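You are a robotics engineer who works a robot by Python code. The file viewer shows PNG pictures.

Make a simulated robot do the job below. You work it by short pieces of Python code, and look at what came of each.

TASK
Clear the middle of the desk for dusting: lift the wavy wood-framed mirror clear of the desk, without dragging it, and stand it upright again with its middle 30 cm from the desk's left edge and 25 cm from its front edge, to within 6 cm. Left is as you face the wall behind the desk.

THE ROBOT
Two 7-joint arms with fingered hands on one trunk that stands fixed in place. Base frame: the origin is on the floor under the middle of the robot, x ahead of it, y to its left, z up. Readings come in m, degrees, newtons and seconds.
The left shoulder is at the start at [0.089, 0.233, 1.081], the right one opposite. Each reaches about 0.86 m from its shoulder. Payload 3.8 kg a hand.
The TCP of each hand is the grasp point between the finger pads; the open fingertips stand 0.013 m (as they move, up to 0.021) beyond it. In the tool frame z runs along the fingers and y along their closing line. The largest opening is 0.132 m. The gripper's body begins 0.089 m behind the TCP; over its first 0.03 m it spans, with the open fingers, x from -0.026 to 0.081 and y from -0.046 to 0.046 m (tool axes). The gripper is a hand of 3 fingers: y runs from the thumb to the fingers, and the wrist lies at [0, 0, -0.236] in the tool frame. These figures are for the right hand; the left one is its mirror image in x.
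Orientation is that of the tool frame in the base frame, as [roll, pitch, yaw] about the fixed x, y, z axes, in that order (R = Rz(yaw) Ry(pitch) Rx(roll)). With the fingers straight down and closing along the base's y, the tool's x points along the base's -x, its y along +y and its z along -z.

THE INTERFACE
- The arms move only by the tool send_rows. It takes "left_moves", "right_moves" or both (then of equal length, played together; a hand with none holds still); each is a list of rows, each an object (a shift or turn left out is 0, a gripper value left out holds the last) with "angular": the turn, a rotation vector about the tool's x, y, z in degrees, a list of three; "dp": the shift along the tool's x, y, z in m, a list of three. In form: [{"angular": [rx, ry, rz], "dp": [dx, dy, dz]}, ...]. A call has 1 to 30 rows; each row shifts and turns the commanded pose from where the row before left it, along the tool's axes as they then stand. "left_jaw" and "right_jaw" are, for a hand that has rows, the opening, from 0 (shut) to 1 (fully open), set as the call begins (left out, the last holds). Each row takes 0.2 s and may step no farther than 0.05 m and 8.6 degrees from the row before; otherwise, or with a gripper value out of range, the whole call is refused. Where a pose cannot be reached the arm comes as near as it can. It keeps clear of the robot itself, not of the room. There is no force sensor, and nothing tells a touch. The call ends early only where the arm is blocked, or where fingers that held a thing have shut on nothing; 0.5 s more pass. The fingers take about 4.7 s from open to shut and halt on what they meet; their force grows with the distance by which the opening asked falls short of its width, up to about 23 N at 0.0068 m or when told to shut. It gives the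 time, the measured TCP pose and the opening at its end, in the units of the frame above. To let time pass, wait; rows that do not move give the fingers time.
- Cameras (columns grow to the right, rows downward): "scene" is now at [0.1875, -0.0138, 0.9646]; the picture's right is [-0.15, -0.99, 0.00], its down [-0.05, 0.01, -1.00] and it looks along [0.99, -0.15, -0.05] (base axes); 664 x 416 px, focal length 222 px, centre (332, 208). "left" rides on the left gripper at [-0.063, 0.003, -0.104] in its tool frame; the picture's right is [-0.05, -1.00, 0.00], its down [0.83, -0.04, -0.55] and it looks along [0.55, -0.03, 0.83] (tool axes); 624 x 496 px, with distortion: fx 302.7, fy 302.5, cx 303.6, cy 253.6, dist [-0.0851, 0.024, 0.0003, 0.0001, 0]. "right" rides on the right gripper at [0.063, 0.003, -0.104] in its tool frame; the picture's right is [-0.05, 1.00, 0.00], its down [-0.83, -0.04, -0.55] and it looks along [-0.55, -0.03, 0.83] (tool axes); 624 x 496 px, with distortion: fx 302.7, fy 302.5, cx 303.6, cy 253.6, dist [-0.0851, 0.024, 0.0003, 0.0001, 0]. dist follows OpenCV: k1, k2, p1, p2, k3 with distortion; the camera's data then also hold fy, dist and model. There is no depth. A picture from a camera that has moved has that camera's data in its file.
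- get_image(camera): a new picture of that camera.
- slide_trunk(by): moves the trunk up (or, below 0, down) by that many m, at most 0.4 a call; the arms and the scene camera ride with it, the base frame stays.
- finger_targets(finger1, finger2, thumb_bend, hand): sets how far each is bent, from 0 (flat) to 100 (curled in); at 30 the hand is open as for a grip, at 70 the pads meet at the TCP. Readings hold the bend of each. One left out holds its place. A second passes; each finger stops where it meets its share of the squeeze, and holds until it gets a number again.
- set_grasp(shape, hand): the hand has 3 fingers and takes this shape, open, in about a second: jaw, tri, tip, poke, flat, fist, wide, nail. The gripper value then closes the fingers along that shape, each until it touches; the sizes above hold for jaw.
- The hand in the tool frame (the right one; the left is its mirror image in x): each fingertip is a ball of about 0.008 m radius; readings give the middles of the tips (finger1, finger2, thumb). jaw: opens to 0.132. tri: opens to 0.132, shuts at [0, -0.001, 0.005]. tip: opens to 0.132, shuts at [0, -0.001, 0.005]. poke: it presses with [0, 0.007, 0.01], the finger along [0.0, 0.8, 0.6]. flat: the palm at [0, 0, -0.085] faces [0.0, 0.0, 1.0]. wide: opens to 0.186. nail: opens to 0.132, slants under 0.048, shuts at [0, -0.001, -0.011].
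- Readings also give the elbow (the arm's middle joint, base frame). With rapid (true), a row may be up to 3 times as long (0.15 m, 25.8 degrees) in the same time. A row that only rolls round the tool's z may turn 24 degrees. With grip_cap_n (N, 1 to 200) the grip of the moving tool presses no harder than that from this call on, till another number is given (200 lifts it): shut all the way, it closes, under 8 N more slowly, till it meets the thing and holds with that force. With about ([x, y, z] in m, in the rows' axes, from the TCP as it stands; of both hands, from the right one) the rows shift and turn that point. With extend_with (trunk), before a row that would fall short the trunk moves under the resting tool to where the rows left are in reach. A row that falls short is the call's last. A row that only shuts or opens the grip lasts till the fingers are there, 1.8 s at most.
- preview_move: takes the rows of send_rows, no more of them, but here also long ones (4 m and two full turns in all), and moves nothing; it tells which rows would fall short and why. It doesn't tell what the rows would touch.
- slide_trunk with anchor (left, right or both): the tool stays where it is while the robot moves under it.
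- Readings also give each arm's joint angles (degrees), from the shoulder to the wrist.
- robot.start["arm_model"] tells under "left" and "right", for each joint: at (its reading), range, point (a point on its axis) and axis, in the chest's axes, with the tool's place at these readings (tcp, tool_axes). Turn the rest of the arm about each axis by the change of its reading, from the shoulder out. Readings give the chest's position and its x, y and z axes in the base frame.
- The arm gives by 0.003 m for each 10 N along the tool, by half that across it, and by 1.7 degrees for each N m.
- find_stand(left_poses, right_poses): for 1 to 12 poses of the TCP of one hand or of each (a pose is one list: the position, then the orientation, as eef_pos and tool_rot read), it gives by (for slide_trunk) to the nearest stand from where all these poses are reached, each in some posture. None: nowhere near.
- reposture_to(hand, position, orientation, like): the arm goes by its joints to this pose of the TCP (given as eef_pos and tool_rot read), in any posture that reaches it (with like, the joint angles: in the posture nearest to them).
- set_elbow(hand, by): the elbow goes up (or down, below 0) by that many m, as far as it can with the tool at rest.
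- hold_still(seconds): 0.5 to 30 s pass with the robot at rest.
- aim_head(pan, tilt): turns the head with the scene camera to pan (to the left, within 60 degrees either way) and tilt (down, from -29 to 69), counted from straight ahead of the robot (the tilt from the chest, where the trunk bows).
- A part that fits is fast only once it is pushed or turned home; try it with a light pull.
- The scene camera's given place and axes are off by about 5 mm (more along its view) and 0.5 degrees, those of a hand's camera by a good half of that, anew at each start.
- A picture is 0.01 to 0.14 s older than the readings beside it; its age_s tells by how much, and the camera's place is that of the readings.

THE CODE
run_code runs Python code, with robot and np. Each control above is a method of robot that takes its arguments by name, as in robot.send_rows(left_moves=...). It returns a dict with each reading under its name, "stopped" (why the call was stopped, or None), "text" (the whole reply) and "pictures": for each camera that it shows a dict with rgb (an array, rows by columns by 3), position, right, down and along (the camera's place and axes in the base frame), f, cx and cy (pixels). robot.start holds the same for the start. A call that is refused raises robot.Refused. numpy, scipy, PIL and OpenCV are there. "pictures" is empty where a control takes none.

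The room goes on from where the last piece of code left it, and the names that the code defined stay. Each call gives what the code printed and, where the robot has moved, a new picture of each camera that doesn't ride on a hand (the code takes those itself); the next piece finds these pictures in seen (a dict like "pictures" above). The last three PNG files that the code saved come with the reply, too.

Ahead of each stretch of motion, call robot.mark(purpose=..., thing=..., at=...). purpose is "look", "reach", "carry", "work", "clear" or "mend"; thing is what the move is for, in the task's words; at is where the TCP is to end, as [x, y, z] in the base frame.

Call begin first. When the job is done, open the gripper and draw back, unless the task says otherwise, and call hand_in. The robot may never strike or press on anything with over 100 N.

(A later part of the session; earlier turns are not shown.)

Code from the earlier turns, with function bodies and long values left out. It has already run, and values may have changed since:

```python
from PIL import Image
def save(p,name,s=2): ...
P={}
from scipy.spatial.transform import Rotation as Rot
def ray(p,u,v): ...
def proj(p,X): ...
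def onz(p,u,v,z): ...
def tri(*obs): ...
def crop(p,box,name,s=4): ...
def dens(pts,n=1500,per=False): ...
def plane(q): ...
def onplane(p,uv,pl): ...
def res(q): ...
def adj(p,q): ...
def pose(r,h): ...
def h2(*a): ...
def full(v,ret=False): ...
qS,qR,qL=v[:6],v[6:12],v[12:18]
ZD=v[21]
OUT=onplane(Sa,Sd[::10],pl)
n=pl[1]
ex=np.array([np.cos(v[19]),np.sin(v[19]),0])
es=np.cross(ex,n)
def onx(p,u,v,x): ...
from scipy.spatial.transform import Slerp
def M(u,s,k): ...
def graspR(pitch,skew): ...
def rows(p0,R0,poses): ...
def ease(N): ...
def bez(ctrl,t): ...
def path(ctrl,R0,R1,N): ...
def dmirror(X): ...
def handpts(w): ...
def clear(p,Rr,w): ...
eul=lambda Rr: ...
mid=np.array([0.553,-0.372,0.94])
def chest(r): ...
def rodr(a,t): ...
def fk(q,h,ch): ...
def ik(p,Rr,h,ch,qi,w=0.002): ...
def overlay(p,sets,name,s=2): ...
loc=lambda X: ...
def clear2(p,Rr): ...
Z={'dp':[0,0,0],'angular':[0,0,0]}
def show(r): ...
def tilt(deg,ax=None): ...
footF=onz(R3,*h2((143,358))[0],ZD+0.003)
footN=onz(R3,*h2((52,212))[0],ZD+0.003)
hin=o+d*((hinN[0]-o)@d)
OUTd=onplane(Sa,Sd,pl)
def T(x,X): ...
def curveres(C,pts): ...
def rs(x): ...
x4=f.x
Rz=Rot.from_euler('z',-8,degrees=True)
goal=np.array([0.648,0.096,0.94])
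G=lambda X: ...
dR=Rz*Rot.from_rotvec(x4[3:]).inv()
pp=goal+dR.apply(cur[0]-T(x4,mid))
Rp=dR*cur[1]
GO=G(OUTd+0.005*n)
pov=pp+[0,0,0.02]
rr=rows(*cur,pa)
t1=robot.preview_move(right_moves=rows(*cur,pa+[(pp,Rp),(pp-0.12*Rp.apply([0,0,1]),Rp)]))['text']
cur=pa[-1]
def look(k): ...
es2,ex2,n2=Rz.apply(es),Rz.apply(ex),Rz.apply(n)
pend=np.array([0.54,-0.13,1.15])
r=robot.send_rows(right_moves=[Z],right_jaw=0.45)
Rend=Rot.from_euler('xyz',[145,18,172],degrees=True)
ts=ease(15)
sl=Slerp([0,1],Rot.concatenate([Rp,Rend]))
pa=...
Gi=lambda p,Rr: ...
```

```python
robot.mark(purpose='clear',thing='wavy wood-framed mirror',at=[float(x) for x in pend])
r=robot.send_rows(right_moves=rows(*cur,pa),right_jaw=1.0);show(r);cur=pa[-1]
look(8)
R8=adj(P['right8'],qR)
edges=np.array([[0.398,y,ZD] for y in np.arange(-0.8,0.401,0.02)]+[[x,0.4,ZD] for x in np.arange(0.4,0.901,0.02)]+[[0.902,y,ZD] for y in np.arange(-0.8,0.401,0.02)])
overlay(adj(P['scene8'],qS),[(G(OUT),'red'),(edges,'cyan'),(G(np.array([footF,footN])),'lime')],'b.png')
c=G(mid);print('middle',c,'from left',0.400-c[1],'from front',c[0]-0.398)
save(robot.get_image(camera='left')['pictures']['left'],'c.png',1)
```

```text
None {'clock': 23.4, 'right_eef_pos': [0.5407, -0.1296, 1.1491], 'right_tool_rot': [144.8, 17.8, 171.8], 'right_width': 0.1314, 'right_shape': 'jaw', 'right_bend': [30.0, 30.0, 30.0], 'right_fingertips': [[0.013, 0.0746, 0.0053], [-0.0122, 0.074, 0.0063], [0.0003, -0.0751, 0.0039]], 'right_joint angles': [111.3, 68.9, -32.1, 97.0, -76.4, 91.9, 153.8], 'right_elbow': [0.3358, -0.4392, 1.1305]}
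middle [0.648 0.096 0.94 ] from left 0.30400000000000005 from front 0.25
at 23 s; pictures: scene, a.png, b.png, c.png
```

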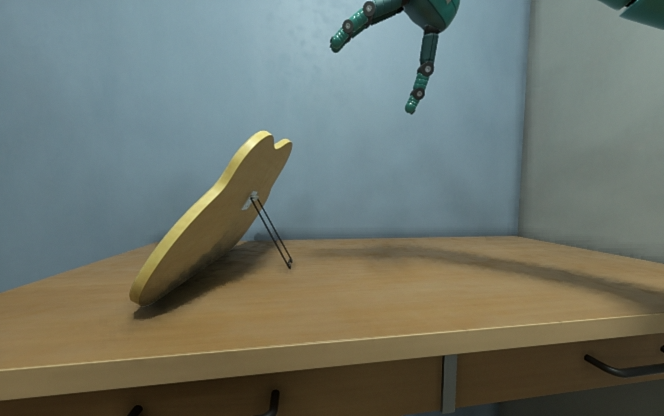

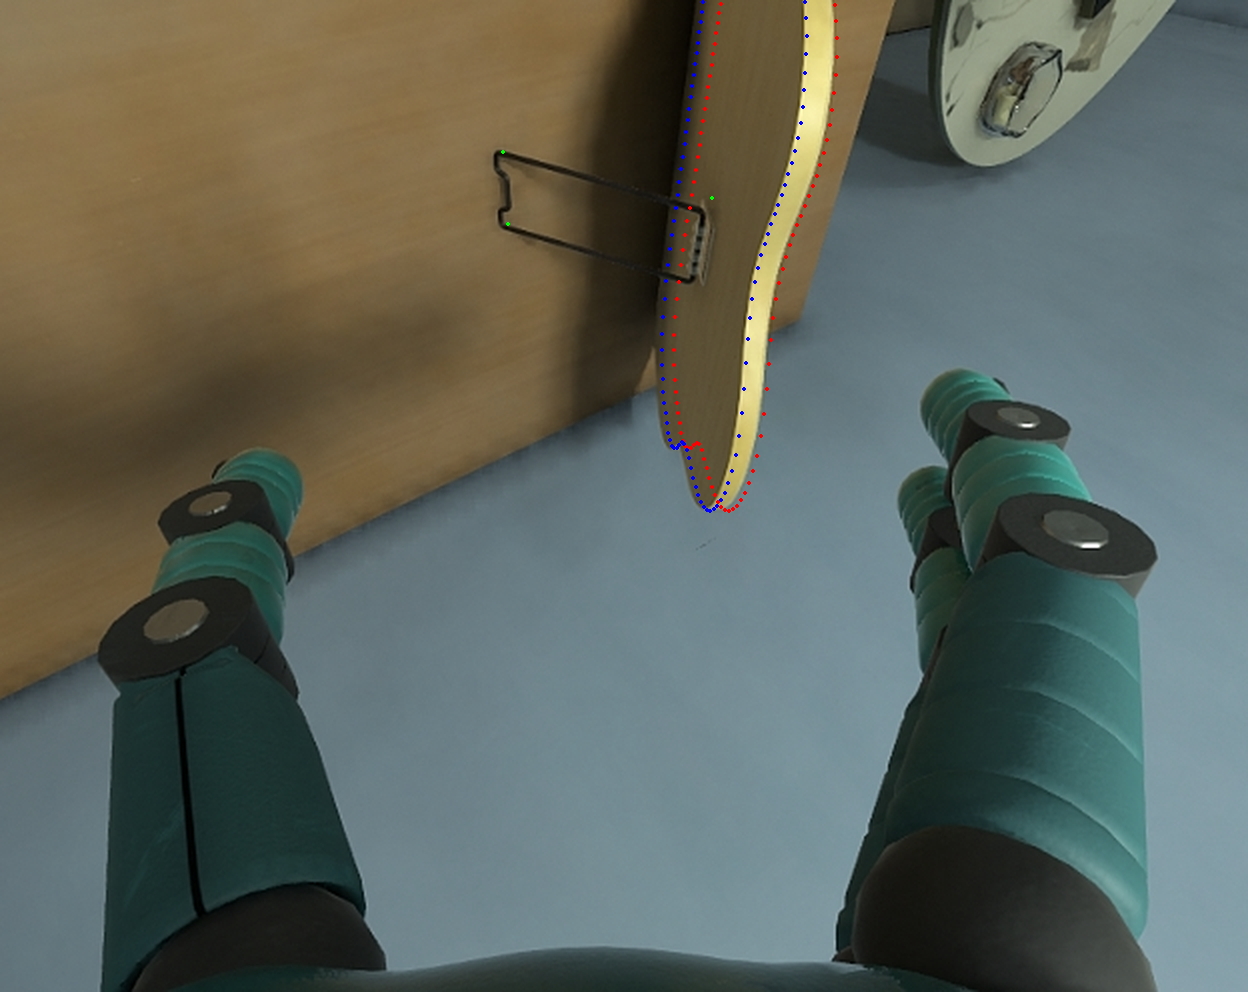

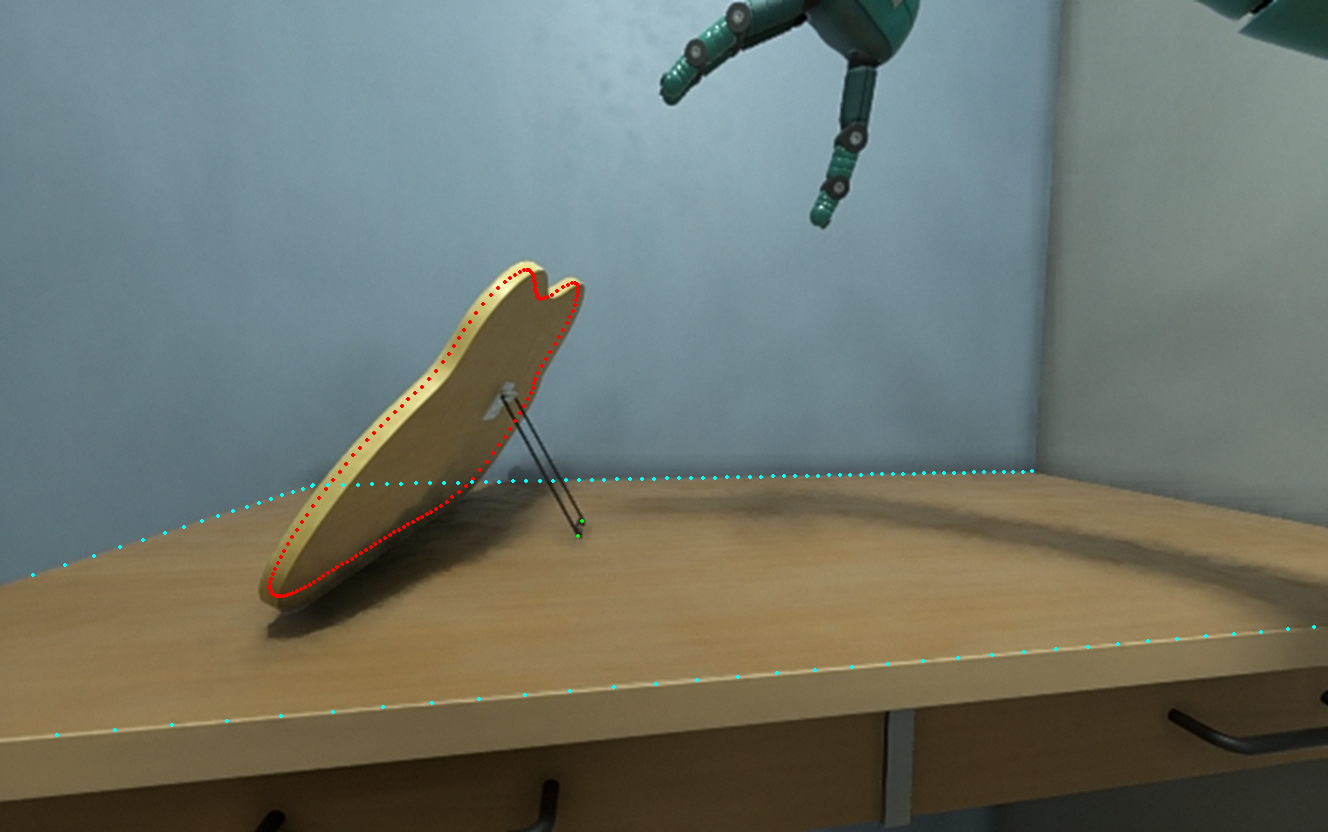

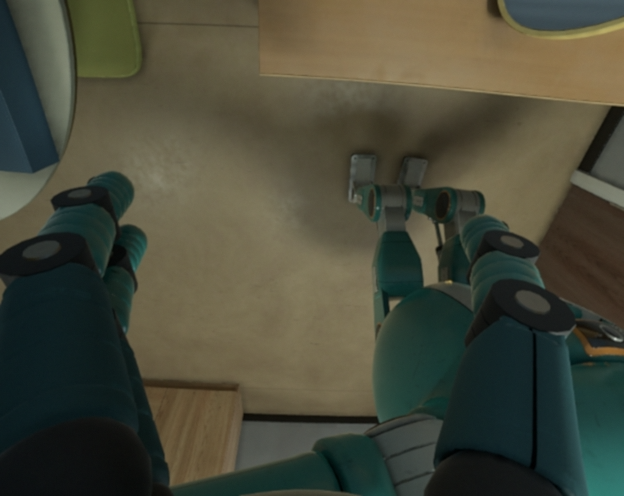

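Request:
hand_in()

```text
Handed in.
```

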